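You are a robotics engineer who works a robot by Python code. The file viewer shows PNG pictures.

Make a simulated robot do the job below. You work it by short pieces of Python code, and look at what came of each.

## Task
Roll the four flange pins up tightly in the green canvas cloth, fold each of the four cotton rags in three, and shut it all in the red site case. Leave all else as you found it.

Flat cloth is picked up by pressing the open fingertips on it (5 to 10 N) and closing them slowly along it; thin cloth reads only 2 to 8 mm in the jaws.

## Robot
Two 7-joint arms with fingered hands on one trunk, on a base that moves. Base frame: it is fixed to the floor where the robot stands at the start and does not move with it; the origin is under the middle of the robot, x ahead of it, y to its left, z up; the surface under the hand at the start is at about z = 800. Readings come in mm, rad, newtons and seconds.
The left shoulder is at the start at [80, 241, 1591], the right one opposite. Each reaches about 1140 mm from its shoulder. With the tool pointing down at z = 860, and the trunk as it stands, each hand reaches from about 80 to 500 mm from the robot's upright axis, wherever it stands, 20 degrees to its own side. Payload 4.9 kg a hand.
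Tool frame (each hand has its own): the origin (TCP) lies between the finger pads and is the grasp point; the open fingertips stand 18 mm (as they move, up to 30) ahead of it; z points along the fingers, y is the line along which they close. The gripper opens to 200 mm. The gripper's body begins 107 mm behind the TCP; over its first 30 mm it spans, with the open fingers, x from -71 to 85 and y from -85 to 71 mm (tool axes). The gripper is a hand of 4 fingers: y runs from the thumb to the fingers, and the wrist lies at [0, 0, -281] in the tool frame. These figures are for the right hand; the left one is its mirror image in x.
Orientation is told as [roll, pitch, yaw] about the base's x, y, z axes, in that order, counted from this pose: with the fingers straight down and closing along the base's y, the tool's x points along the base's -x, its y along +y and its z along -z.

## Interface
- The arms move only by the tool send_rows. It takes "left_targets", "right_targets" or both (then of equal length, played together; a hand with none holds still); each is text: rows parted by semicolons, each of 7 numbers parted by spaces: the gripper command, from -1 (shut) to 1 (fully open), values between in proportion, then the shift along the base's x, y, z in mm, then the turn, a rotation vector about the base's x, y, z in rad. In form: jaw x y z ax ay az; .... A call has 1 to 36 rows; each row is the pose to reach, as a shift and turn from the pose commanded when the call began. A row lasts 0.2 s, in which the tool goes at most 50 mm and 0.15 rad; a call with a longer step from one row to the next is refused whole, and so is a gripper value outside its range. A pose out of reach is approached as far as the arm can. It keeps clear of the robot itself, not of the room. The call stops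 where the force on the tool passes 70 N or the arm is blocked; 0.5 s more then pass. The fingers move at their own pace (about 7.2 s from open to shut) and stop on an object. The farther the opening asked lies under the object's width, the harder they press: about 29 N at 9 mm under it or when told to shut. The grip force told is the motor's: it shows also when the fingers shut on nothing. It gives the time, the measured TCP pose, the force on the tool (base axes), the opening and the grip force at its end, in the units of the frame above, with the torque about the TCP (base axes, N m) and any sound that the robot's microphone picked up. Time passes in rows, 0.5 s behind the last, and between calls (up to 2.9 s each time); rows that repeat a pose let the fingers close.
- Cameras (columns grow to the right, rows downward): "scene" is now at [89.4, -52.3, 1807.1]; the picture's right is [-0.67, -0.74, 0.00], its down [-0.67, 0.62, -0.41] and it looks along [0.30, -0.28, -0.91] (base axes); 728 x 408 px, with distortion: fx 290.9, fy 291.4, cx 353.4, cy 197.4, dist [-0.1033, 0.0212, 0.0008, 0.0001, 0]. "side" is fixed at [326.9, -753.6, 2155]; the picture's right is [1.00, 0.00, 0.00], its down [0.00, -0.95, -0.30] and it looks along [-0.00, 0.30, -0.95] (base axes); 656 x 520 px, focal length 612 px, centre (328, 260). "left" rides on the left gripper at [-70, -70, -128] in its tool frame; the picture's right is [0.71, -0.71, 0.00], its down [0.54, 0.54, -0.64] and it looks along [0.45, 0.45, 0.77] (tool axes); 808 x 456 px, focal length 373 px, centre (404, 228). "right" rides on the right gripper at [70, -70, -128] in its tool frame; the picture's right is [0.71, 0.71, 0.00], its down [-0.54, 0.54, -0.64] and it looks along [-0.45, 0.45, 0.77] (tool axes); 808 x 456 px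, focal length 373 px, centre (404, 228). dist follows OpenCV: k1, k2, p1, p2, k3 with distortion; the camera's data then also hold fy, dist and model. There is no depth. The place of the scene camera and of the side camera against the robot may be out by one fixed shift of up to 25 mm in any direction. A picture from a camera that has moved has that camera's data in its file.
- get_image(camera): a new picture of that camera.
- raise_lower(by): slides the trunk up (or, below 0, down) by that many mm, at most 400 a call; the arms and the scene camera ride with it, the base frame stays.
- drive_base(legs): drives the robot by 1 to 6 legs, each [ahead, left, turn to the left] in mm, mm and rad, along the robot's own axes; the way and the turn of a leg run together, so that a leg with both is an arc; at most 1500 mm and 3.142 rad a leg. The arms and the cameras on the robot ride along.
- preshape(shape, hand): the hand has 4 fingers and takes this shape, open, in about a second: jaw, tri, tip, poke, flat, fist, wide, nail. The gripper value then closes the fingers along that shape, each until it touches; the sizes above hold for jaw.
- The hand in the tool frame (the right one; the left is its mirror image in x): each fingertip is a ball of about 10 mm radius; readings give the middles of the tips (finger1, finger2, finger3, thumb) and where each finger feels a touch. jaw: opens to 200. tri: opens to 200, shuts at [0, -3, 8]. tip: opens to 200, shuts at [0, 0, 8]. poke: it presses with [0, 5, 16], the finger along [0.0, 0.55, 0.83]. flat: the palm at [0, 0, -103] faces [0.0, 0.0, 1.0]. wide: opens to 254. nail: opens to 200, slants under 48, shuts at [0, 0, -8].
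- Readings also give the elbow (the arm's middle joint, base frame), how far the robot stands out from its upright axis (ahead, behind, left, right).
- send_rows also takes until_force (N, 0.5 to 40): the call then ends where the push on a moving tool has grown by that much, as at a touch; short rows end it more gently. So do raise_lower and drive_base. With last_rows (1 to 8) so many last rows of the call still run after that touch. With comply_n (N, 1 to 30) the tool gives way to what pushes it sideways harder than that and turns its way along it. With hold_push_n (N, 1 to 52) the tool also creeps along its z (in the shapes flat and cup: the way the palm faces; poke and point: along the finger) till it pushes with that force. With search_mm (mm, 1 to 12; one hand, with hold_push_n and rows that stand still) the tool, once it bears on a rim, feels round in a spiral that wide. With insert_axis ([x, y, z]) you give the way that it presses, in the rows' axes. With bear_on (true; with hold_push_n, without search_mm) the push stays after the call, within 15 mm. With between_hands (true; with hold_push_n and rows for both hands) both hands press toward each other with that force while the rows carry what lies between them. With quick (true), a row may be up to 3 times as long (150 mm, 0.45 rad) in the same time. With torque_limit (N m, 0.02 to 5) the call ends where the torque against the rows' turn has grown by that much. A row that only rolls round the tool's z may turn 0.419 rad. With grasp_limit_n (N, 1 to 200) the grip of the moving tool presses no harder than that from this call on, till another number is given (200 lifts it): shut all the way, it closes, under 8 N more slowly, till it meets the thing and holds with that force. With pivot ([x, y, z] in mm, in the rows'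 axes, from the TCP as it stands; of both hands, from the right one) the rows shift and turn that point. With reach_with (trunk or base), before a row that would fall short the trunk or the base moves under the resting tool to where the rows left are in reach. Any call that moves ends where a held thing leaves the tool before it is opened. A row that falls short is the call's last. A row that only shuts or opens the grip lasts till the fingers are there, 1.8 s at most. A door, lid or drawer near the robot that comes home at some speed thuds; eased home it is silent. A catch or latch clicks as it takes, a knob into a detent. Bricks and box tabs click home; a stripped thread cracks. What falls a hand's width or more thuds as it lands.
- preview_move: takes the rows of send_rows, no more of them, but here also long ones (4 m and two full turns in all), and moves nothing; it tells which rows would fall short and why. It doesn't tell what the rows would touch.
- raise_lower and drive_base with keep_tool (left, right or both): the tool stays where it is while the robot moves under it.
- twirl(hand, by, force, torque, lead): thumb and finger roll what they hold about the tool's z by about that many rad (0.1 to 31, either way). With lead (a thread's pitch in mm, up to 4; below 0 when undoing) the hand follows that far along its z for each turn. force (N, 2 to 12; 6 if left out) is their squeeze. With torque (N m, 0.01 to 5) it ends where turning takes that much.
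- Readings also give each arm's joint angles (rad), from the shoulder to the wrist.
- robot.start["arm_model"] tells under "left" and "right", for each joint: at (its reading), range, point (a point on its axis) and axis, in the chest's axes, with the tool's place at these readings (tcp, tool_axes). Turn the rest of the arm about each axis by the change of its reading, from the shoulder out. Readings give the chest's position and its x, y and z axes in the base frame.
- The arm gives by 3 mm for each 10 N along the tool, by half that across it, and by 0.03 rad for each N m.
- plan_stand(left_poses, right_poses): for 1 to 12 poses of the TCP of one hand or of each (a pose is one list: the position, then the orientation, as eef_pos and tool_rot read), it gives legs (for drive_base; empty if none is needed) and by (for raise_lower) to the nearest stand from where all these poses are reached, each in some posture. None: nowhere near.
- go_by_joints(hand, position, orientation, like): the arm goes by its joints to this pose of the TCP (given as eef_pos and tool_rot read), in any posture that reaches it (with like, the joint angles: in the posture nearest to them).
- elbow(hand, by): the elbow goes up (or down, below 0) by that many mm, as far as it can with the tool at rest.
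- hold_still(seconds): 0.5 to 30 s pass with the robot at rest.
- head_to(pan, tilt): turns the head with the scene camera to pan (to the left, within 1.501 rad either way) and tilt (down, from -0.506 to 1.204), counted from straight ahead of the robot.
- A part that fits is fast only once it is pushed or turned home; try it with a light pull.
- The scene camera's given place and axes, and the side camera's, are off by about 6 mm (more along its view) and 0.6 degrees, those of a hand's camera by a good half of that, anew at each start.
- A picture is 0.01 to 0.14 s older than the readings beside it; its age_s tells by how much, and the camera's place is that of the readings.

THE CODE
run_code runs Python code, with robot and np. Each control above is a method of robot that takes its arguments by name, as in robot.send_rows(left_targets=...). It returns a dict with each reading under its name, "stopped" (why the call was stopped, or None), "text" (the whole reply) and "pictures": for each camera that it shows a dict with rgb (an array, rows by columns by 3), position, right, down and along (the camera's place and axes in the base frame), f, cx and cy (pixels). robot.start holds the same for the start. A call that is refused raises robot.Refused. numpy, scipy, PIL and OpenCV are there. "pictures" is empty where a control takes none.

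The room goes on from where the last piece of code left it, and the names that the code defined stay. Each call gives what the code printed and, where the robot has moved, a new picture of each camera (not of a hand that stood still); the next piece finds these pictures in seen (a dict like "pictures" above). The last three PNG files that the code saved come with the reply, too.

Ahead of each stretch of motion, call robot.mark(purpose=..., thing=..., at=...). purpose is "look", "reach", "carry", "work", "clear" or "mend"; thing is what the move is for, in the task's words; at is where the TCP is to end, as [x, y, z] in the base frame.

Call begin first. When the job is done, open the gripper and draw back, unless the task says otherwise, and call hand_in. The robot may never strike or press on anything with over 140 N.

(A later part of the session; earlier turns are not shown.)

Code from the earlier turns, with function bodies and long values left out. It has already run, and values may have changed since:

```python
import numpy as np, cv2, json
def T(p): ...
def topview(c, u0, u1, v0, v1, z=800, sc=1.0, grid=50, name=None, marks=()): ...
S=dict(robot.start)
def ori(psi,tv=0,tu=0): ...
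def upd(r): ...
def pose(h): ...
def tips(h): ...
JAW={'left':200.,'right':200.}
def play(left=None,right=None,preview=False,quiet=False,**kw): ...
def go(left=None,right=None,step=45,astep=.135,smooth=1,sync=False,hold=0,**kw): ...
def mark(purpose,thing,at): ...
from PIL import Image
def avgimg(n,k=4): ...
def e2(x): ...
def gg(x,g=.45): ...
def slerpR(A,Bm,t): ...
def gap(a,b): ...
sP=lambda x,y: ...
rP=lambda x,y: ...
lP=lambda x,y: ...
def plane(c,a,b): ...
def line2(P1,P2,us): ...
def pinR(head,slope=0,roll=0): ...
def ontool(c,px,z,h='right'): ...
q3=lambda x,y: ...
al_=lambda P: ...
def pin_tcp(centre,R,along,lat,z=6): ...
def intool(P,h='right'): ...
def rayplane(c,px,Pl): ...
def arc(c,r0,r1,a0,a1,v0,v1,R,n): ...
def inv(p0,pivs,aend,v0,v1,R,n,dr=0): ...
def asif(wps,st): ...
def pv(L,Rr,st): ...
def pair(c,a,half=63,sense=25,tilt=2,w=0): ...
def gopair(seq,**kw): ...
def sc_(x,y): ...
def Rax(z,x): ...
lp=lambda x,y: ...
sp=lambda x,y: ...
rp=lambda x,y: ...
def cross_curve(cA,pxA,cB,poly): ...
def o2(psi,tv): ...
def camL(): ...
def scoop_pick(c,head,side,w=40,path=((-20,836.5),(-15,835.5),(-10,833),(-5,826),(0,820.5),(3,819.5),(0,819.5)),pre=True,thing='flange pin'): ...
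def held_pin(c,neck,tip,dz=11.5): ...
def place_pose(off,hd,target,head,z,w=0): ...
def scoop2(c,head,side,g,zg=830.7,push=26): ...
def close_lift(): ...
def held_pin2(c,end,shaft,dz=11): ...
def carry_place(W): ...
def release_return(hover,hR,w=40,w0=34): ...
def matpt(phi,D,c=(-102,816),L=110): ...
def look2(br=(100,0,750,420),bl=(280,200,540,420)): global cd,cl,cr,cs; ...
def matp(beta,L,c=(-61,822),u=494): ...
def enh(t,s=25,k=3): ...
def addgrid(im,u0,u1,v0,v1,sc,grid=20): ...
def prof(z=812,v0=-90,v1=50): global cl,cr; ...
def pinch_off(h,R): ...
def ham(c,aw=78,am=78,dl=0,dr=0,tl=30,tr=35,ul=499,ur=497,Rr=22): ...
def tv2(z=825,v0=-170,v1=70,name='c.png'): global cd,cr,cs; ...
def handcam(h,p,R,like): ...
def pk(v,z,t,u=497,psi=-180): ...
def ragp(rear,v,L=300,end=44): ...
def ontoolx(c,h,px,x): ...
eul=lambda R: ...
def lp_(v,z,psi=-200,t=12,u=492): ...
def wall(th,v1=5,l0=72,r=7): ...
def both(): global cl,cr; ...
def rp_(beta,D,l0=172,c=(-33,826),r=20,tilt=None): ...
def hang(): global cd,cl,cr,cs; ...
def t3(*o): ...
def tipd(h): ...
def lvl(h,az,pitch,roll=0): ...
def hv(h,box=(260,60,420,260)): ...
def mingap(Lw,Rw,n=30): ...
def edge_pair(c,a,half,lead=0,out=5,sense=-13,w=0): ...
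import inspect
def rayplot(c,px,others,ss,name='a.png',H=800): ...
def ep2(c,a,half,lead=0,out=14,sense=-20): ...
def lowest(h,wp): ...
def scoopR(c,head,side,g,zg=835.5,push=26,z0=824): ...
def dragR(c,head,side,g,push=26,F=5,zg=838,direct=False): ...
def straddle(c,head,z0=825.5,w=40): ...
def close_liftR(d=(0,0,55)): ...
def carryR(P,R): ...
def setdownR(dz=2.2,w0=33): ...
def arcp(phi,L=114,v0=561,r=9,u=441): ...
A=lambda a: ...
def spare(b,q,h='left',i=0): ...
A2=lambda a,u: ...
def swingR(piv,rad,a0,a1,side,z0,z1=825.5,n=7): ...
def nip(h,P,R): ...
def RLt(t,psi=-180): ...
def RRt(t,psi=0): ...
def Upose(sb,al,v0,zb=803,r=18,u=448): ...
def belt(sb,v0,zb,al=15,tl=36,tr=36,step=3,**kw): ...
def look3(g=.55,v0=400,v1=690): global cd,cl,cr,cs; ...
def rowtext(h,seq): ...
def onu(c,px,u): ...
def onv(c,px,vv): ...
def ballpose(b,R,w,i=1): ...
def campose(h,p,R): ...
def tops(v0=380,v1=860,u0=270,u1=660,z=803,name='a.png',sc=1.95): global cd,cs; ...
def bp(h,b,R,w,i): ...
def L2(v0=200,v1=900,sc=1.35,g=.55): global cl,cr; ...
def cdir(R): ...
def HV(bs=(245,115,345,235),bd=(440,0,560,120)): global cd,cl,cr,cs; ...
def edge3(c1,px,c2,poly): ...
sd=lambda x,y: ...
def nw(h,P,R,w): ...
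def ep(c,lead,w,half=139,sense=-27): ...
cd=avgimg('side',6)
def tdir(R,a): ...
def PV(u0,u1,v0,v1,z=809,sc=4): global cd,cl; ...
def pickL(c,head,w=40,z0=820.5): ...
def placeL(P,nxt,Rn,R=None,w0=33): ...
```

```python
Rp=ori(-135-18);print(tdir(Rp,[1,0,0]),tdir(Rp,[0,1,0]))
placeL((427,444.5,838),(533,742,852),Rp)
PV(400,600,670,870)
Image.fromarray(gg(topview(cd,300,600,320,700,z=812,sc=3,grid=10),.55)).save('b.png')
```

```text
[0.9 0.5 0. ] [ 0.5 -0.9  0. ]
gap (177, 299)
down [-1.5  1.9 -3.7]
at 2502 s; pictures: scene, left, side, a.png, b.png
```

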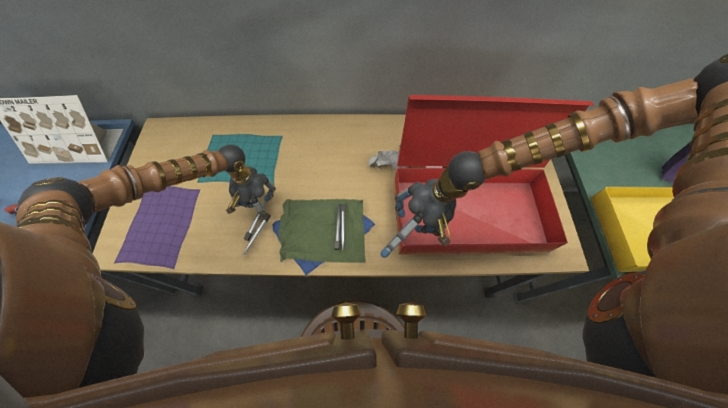

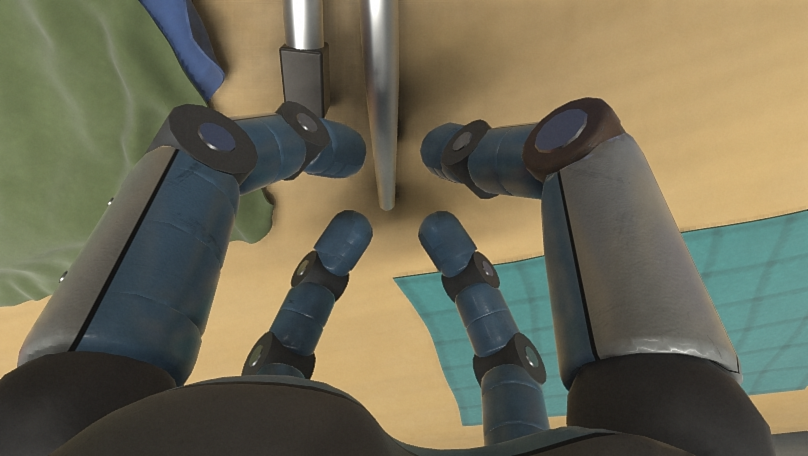

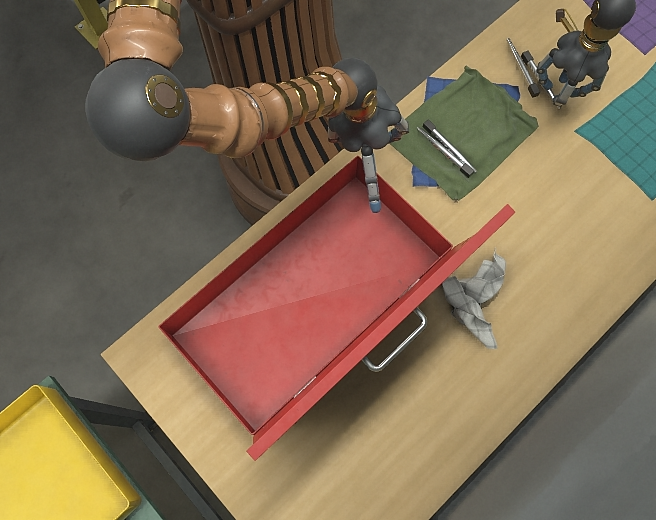

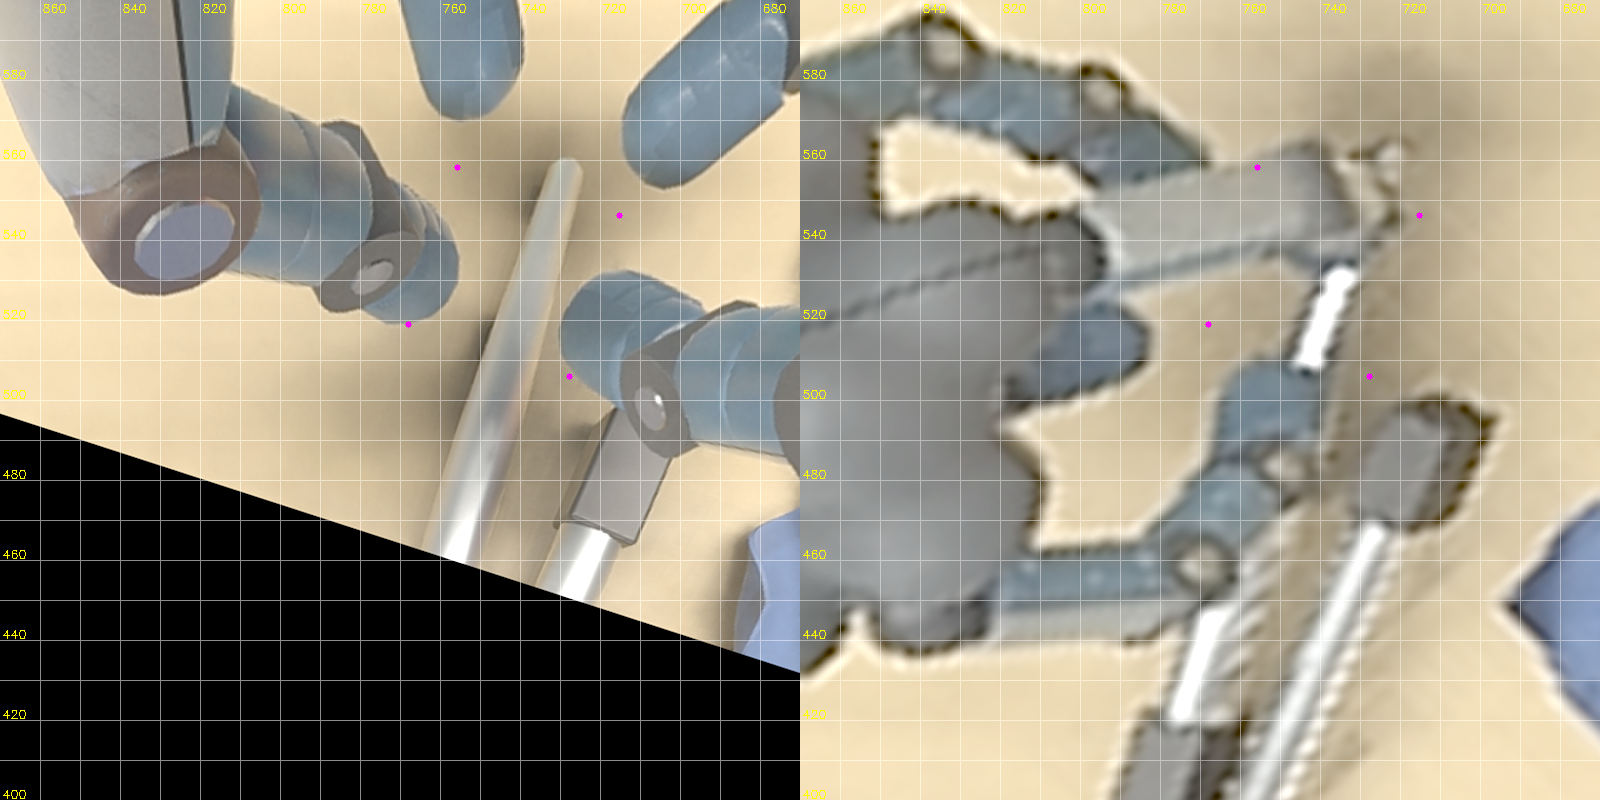

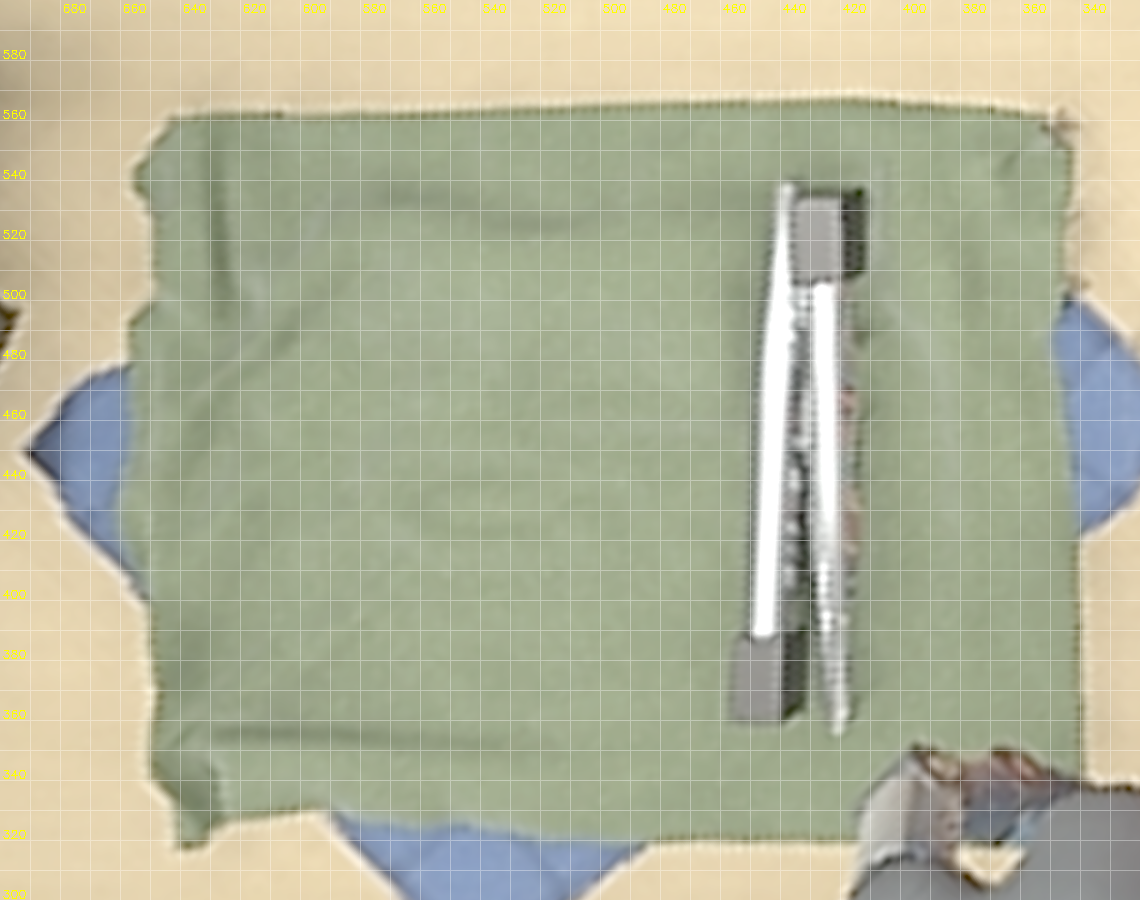

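```python
mark('work','flange pin',(545,792,821))
go(left=[((536,739,838),Rp,40),((536,738.5,821.5),Rp,40)],step=8,smooth=0,quiet=True);print(T(S['left_force']))
Rq=ori(-135-12)
go(left=[((537,745,821.5),Rp,26),((540,800,821.5),Rq,24)],step=9,quiet=True);print(T(S['left_force']))
mark('reach','flange pin',(462,800,848))
go(left=[((540,800,830),Rq,34),((530,800,846),Rq,40),((463,797,848),ori(-135),40)],step=22,quiet=True)
PV(380,590,690,880)
```

```text
[-0.   1.4  1.2]
[-0.7  1.2 -1. ]
at 2507 s; pictures: scene, left, side, a.png
```

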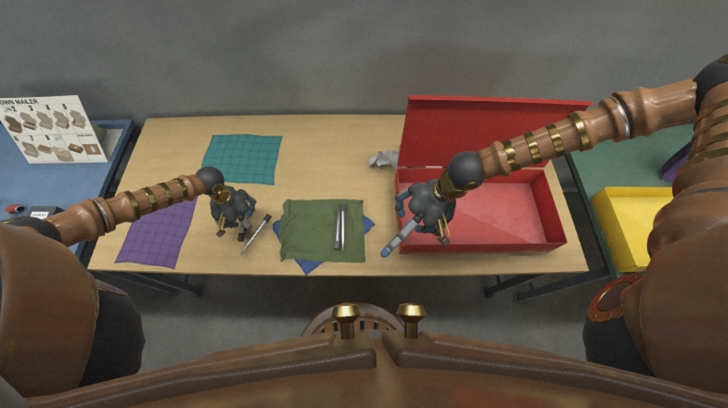

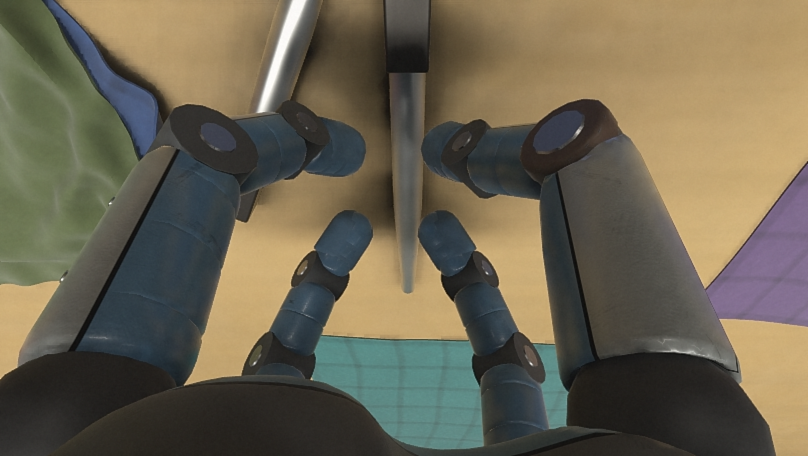

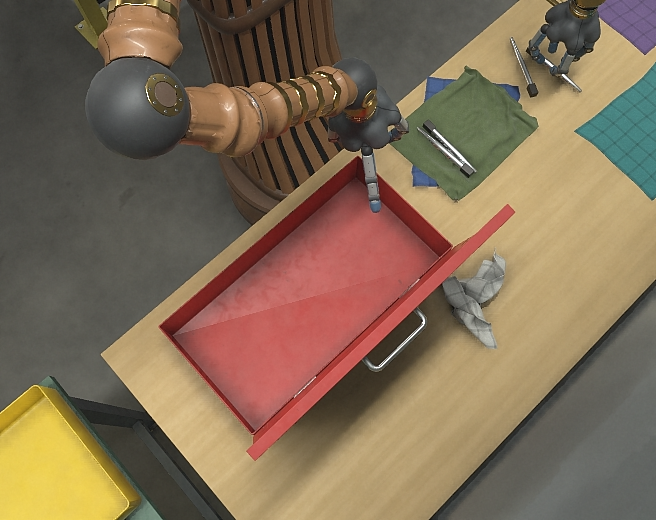

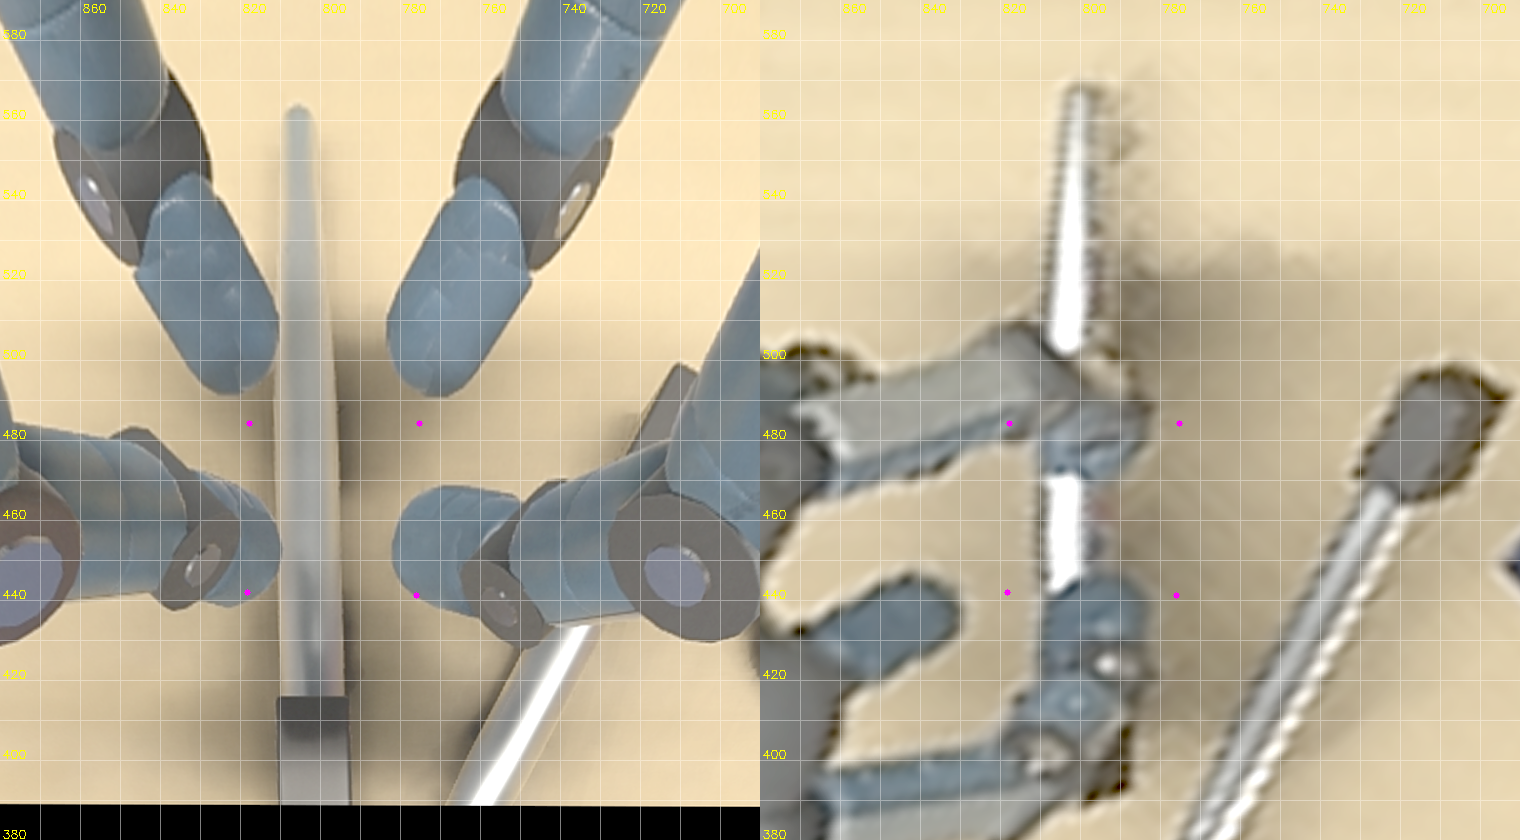

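```python
mark('reach','flange pin',(431,743,821))
go(left=[((431,743,843),ori(-135-27),40)],step=22,quiet=True)
pickL((431,743),-27,z0=820)
```

```text
[431.3 743.6 820.5] [-0.1  1.1 -1.3]
closed [431.5 743.2 818.3] [[413.3, 731.5, 812.3], [433.2, 724.4, 815.6], [441.8, 749.4, 814.2], [426.7, 756.6, 812.2]]
  > left_mean force: [0.39, 1.17, -4.09]
  > left_touch: [[-15.3, 1.5, 8.7], [2.8, 15.8, 12.4], [8.1, 1.1, 8.5], [-4.3, -9.6, 8.2]]
  > right_mean force: [0.01, 0.2, -0.26]
  > left joints allow a turn about the tool's z of: [2.793, -4.014]
left T [431.5 743.3 861. ] psi,tv,tu [-161.8    0.5   -0.3] F [-0.6  1.1 -4.1] w 21.8 g 19.9 q [1.23, 1.14, -2.32, 1.73, 0.92, -1.0, -0.39]
t 2515.4 stand [ -47.3  372.     0.3 1600.7]
at 2515 s; pictures: scene, left, side, a.png
```

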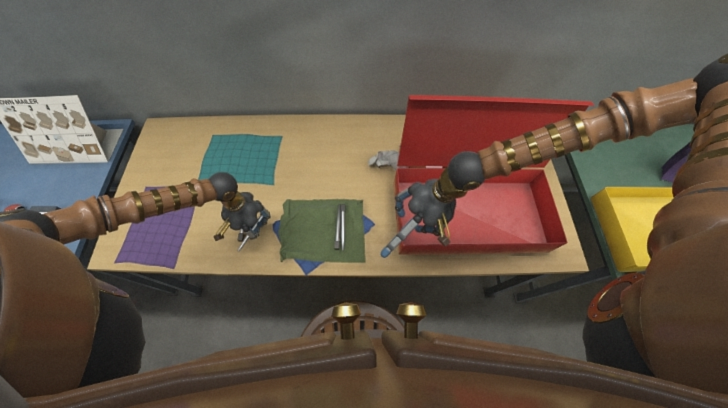

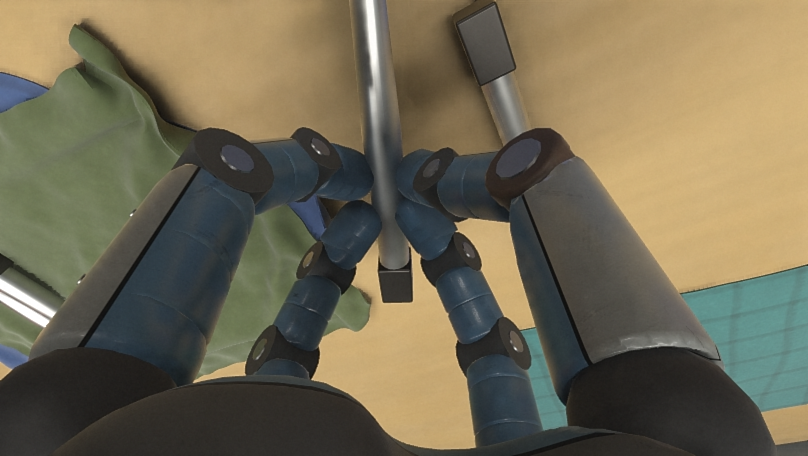

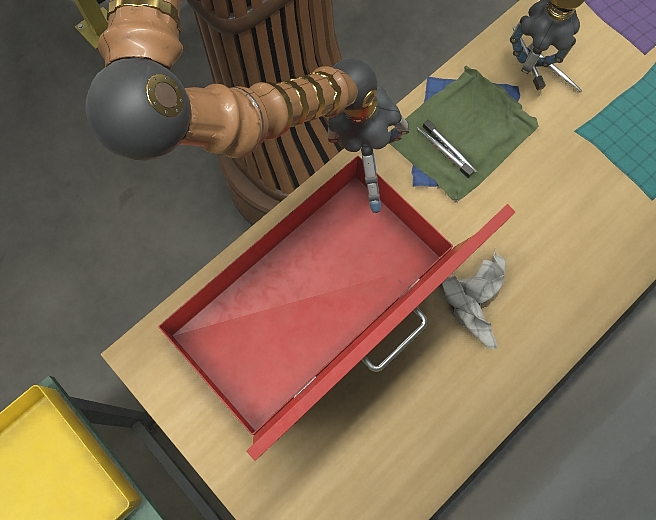

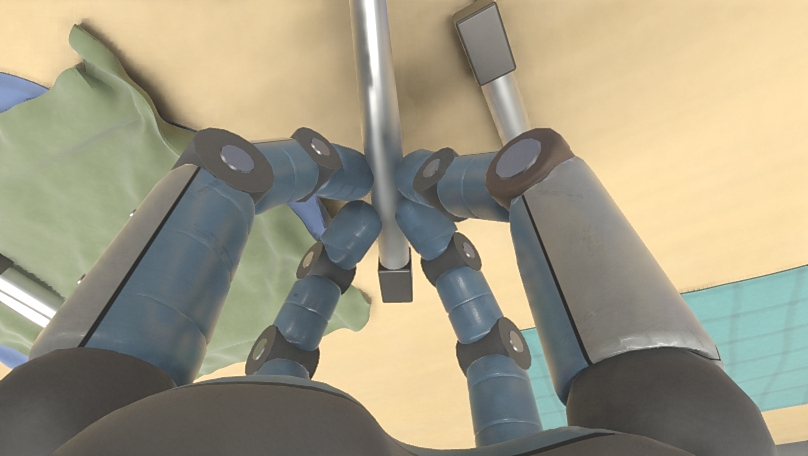

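```python
placeL((465,463.5,838),(456,803,846),ori(-135+1.5),R=ori(-139))
PV(380,590,700,890)
Image.fromarray(gg(topview(cd,300,600,320,700,z=812,sc=3,grid=10),.55)).save('b.png')
```

```text
gap (200, 322)
down [-0.8  1.7 -3.6]
at 2525 s; pictures: scene, left, side, a.png, b.png
```

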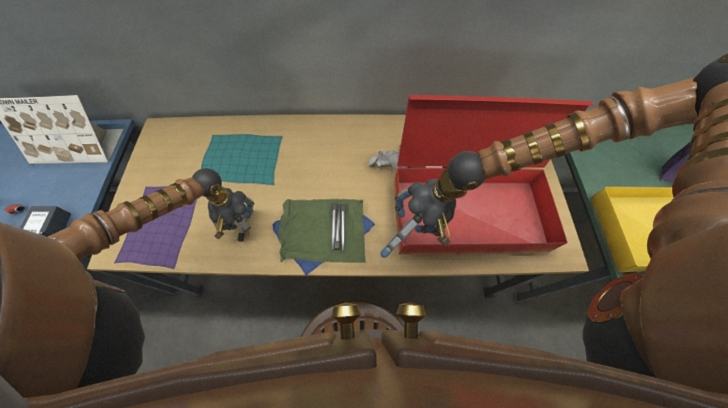

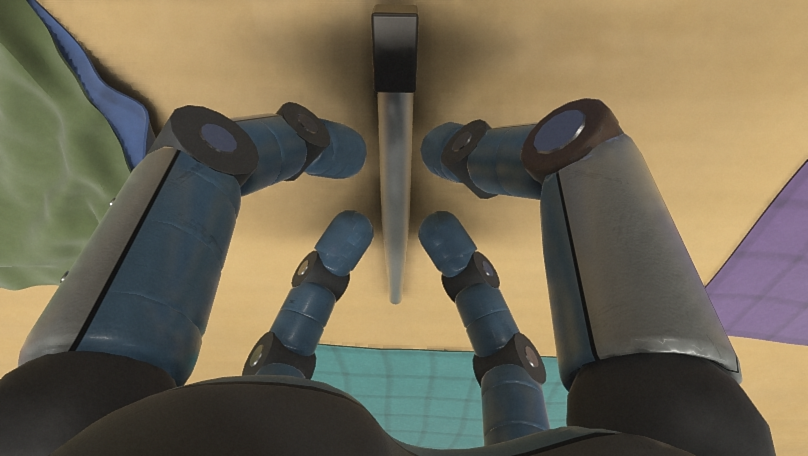

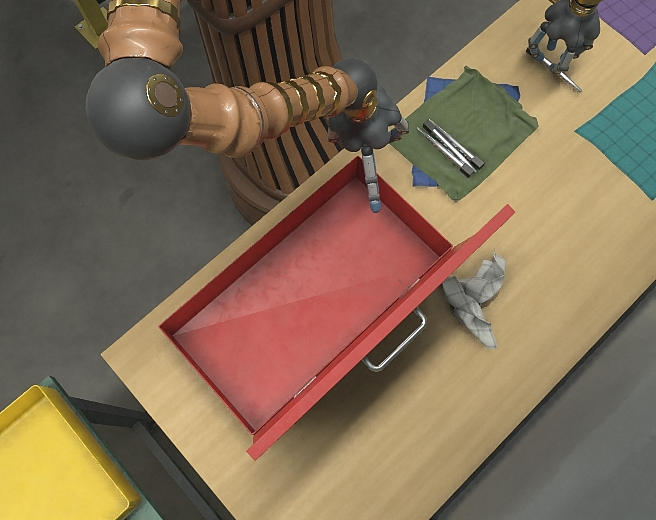

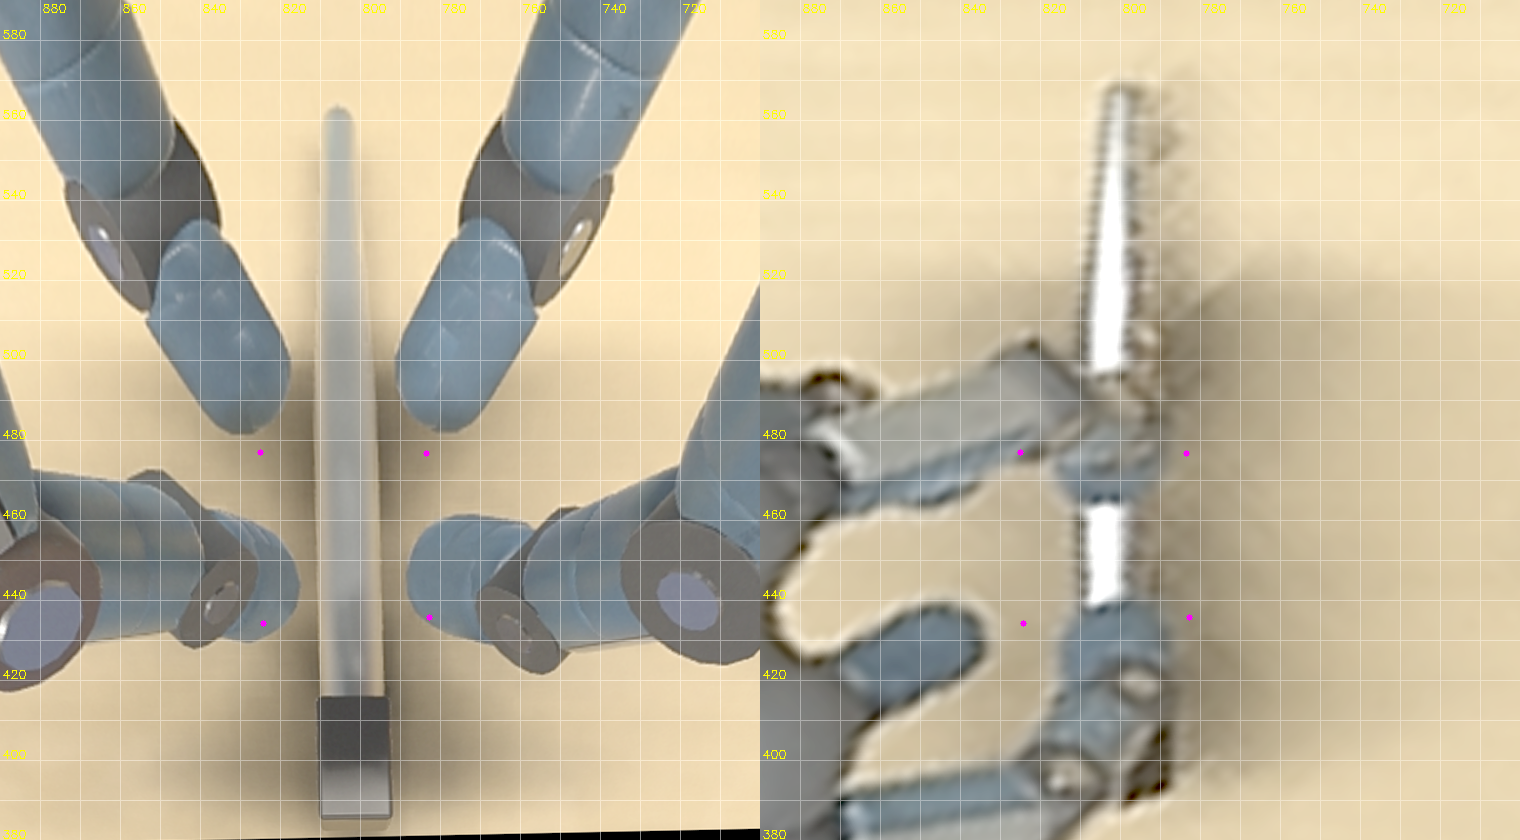

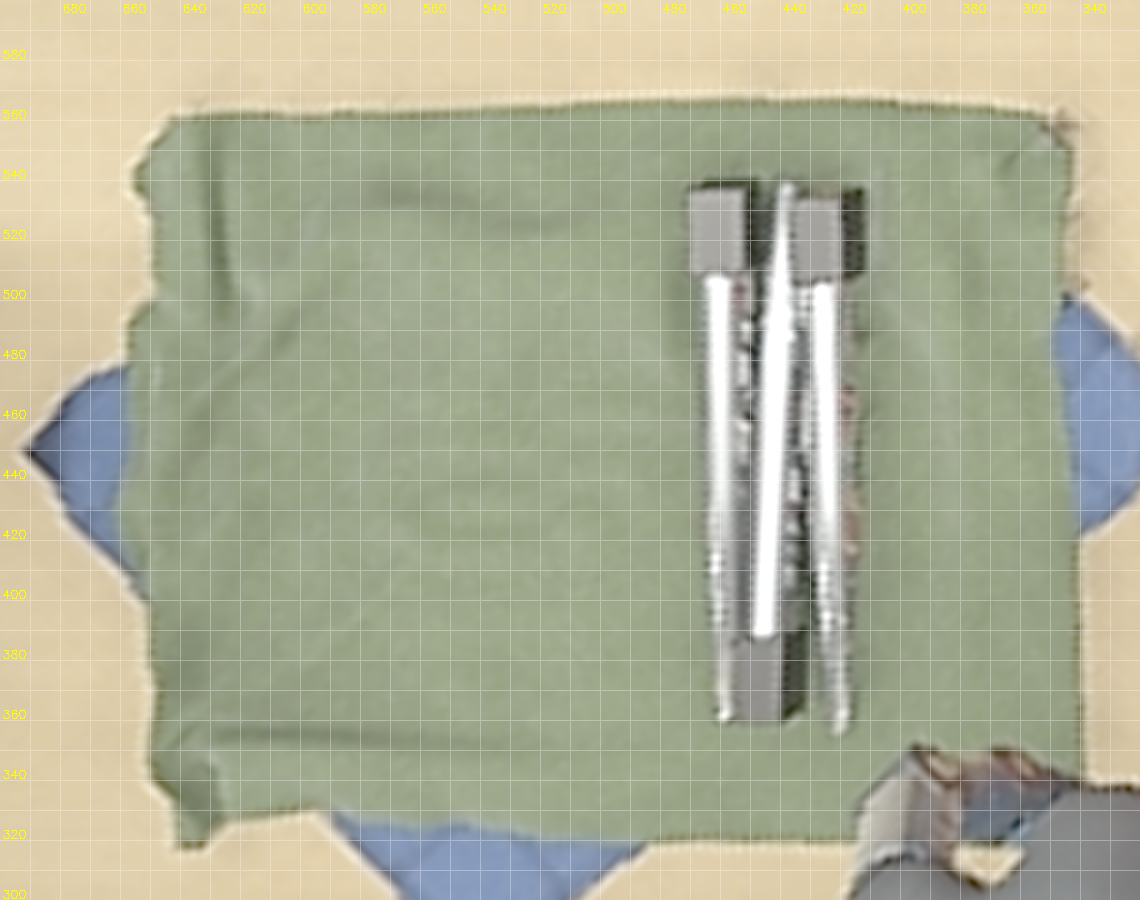

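```python
pickL((456,803),1.5,z0=820)
```

```text
[456.4 803.2 820.4] [-0.8  1.  -0.6]
closed [455.7 802.7 819.4] [[447.7, 788.4, 813.6], [465.7, 789.2, 813.3], [462.4, 814.8, 815.8], [441.7, 815.0, 813.9]]
  > left_mean force: [0.15, 2.23, -3.07]
  > left_touch: [[-10.7, -0.2, 8.4], [2.2, 11.8, 7.7], [11.2, 0.5, 8.1], [-3.3, -14.0, 8.9]]
  > right_mean force: [0.5, -0.27, -0.86]
  > left joints allow a turn about the tool's z of: [3.142, -4.014]
left T [456.1 803.1 862.2] psi,tv,tu [-133.2    0.2    0.1] F [-1.5  1.7 -3.1] w 22.5 g 19.7 q [1.35, 1.06, -2.19, 1.64, 0.94, -1.08, -0.14]
t 2531.4 stand [ -47.3  372.     0.3 1600.6]
at 2531 s; pictures: scene, left, side, a.png
```

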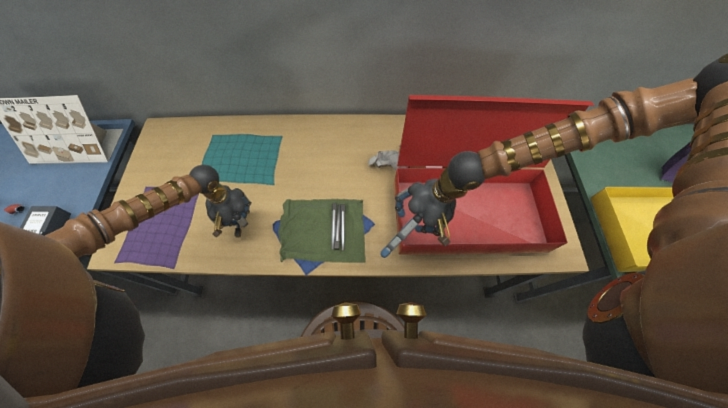

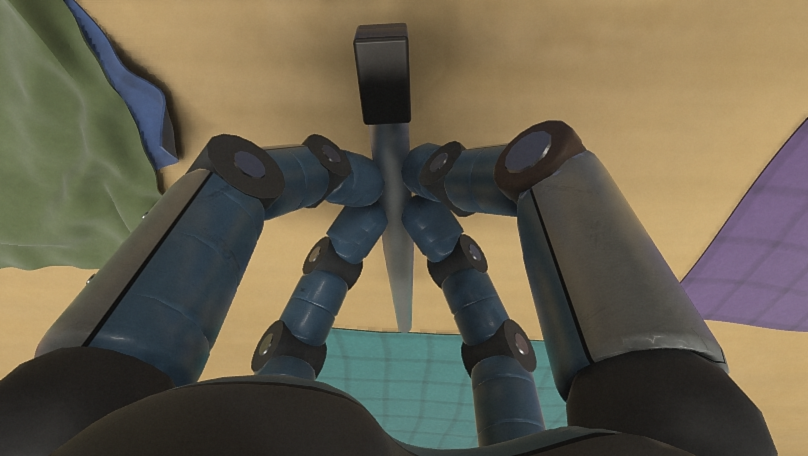

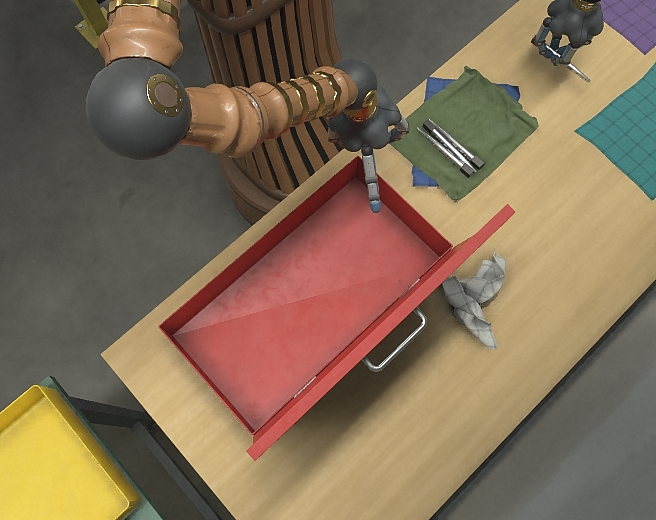

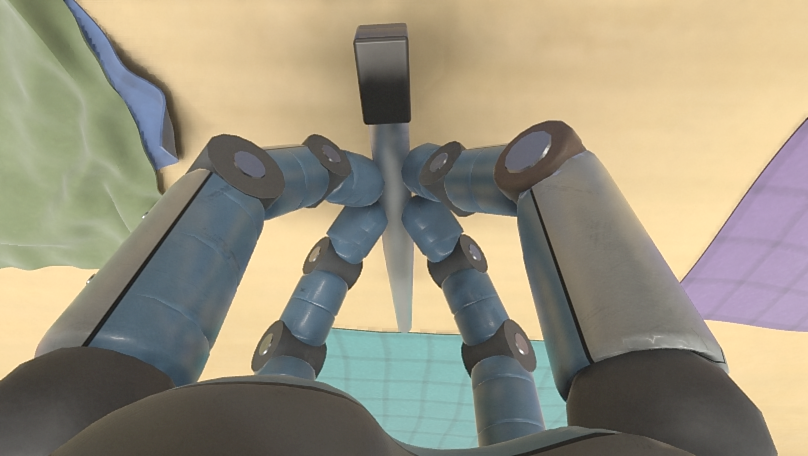

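```python
R=ori(-134.5);P=np.array([428,436.5,840.5]);mark('carry','flange pin',P)
go(left=[((448,710,885),R,0),((428,505,885),R,0),((428,439,860),R,0)],step=40,smooth=2,quiet=True)
go(left=[(P,R,0)],step=6,quiet=True);print('down',T(S['left_force']))
mark('clear','flange pin',P+[40,40,90])
p=T(pose('left')[0]);play(left=[(p,R,33)]*3,quiet=True)
go(left=[(p+[0,0,35],R,33),((480,470,925),ori(-150),44)],step=30,quiet=True)
upd(robot.preshape(shape='tip',hand='left'));JAW['left']=200
cl=camL();cd=avgimg('side',4);cs=avgimg('scene',4);cr=avgimg('right',3)
Image.fromarray(np.hstack([gg(topview(c_,295,595,290,510,z=806,sc=2.8,grid=10),.55) for c_ in (cl,cr,cs)])).save('a.png')
```

```text
down [-1.2  0.5 -2.2]
at 2541 s; pictures: scene, left, side, a.png
```

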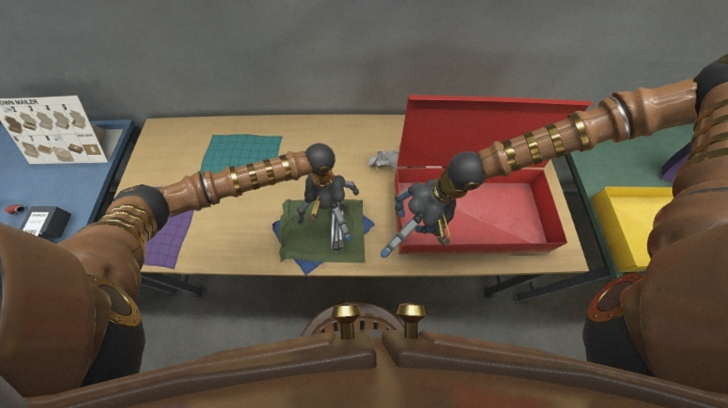

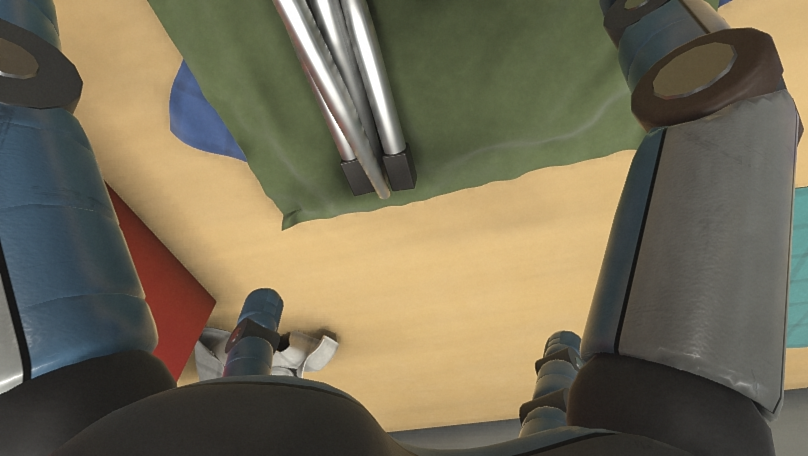

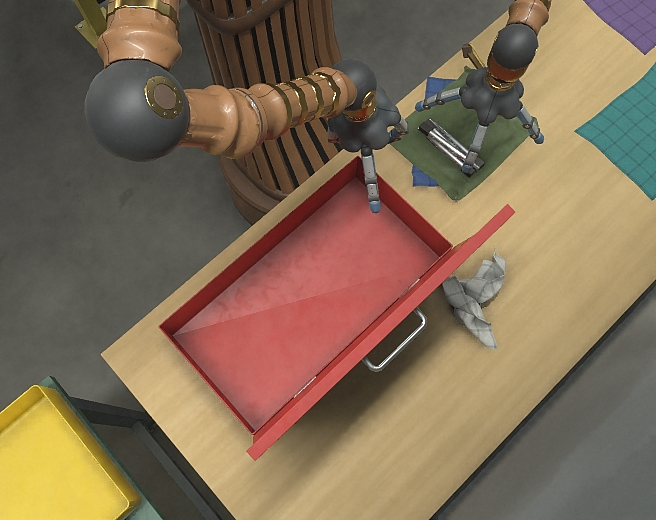

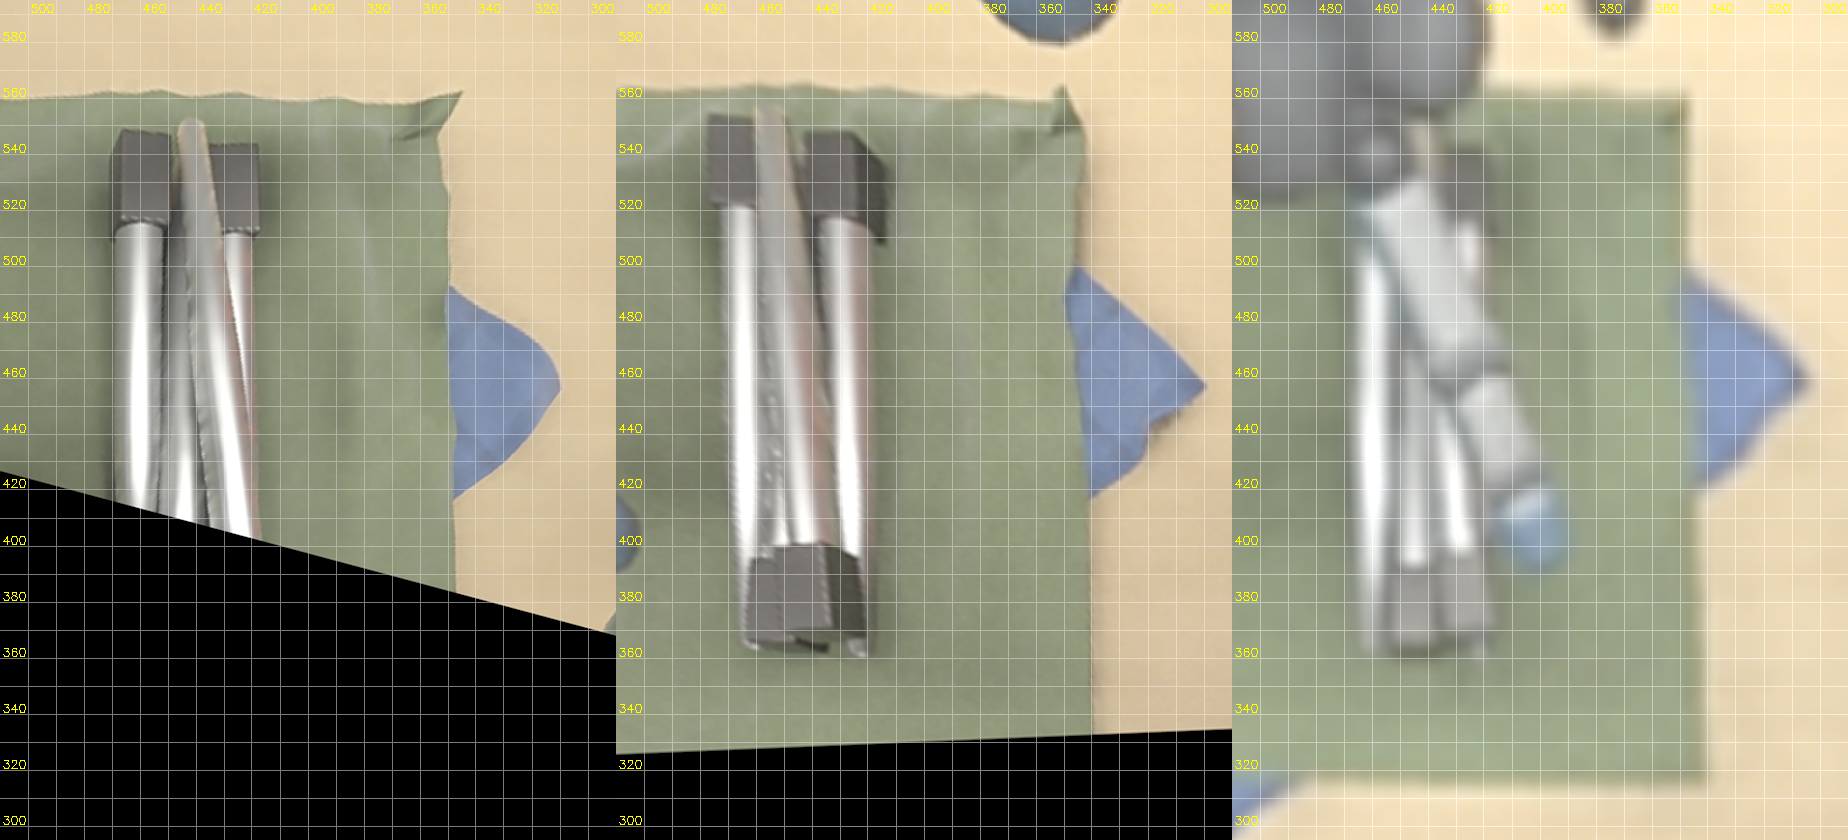

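```python
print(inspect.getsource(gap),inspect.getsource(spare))
def tipsw(h,w):
    s=-1 if h=='left' else 1
    return [[s*150,0,-12],[0,w/2+10,8],[-s*150,0,-12],[0,-w/2-10,8]]
def gapw(a,b):
    sv={h:S[h+'_fingertips'] for h in ('left','right')}
    S['left_fingertips']=tipsw('left',a[2]);S['right_fingertips']=tipsw('right',b[2])
    try: return round(float(gap(a,b)))
    finally:
        for h in sv:S[h+'_fingertips']=sv[h]
for s in (-12,-15,-18,-22,-26):
    a=(np.array([540,360,821.]),ori(-180+s),36);b=(np.array([342,352,821.]),ori(s),36)
    print(s,gapw(a,b),(a[0]+tdir(a[1],[-150,0,-12])).round())
print(S['right_fingertips'])
```

```text
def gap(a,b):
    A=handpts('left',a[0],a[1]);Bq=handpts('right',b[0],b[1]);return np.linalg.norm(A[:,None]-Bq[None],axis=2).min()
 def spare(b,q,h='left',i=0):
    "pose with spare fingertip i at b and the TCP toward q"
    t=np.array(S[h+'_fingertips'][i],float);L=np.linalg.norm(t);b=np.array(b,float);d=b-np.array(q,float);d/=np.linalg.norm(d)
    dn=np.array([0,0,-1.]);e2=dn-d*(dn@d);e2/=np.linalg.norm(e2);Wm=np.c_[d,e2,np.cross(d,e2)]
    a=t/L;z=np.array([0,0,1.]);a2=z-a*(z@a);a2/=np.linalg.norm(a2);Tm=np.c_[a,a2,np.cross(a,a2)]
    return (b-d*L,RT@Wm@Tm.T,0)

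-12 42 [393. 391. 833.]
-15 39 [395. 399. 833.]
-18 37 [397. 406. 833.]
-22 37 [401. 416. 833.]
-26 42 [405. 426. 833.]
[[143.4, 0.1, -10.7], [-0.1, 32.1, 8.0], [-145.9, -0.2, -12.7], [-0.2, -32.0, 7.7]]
at 2541 s; pictures: none, as the robot has not moved
```

```python
RLh=ori(-194);RRh=ori(-14)
PLh=np.array([538,364.]);PRh=np.array([344,356.])
mark('reach','green canvas cloth',np.r_[PRh,826])
def waitclose(h,w0,w): return int(np.ceil((w0-w)/5.6))
# left closes its fingers on the way; the right arrives last
n=32;pl,Rl_=pose('left');pl=T(pl);pr,Rr_=pose('right');pr=T(pr)
sm=lambda x:(lambda y:y*y*(3-2*y))(np.clip(x,0,1))
Ls=[(pl+(np.r_[PLh,862]-pl)*sm((i+1)/n*1.1)*np.array([1,1,0])+np.array([0,0,(862-pl[2])*sm((i+1)/n*1.6-.6)]),slerpR(Rl_,RLh,float(sm((i+1)/n*1.1))),36) for i in range(n)]
Rs=[]
for i in range(n):
    f=float(sm(((i+1)/n-.35)/.65));g=float(sm(((i+1)/n-.5)/.5))
    Rs.append((np.array([pr[0]+(PRh[0]-pr[0])*f,pr[1]+(PRh[1]-pr[1])*f,pr[2]+(862-pr[2])*g]),slerpR(Rr_,RRh,f),36))
gs=[gapw((a[0],a[1],max(36,200-5.4*i)),b) for i,(a,b) in enumerate(zip(Ls,Rs))];print(gs)
print([b[0].round().tolist() for b in Rs[::3]])
```

```text
[164, 164, 164, 164, 164, 164, 164, 164, 165, 165, 166, 167, 167, 162, 156, 151, 143, 134, 123, 112, 101, 89, 77, 61, 46, 35, 36, 32, 32, 34, 36, 36]
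[[380.0, 213.0, 1040.0], [380.0, 213.0, 1040.0], [380.0, 213.0, 1040.0], [380.0, 213.0, 1040.0], [379.0, 216.0, 1040.0], [375.0, 233.0, 1040.0], [369.0, 258.0, 1024.0], [361.0, 289.0, 984.0], [353.0, 318.0, 934.0], [347.0, 342.0, 890.0], [344.0, 355.0, 864.0]]
at 2541 s; pictures: none, as the robot has not moved
```

```python
r=play(left=Ls,right=Rs)
cl=camL();cr=avgimg('right',2)
m=[tuple(x[:2]) for h in ('left','right') for x in tips(h)]
Image.fromarray(np.hstack([gg(topview(c_,295,595,290,510,z=804,sc=3,grid=10,marks=m),.55) for c_ in (cl,cr)])).save('a.png')
```

```text
> left joints allow a turn about the tool's z of: [2.618, -4.189]
  > right joints allow a turn about the tool's z of: [3.491, -3.84]
left T [538.2 365.1 861.8] psi,tv,tu [166.1  -0.1  -0. ] F [-1.   0.5 -1. ] w 37.0 g 0.1 q [0.37, 0.92, -1.89, 1.35, 0.95, -1.19, -0.6]
right T [344.5 357.8 861.4] psi,tv,tu [-14.   -0.1  -0. ] F [ 0.4 -0.1  0.3] w 36.1 g 0.0 q [0.32, 1.15, -2.39, 1.82, 0.84, -1.0, 0.59]
t 2548.7 stand [ -47.3  372.     0.3 1601.6]
at 2549 s; pictures: scene, right, left, side, a.png
```

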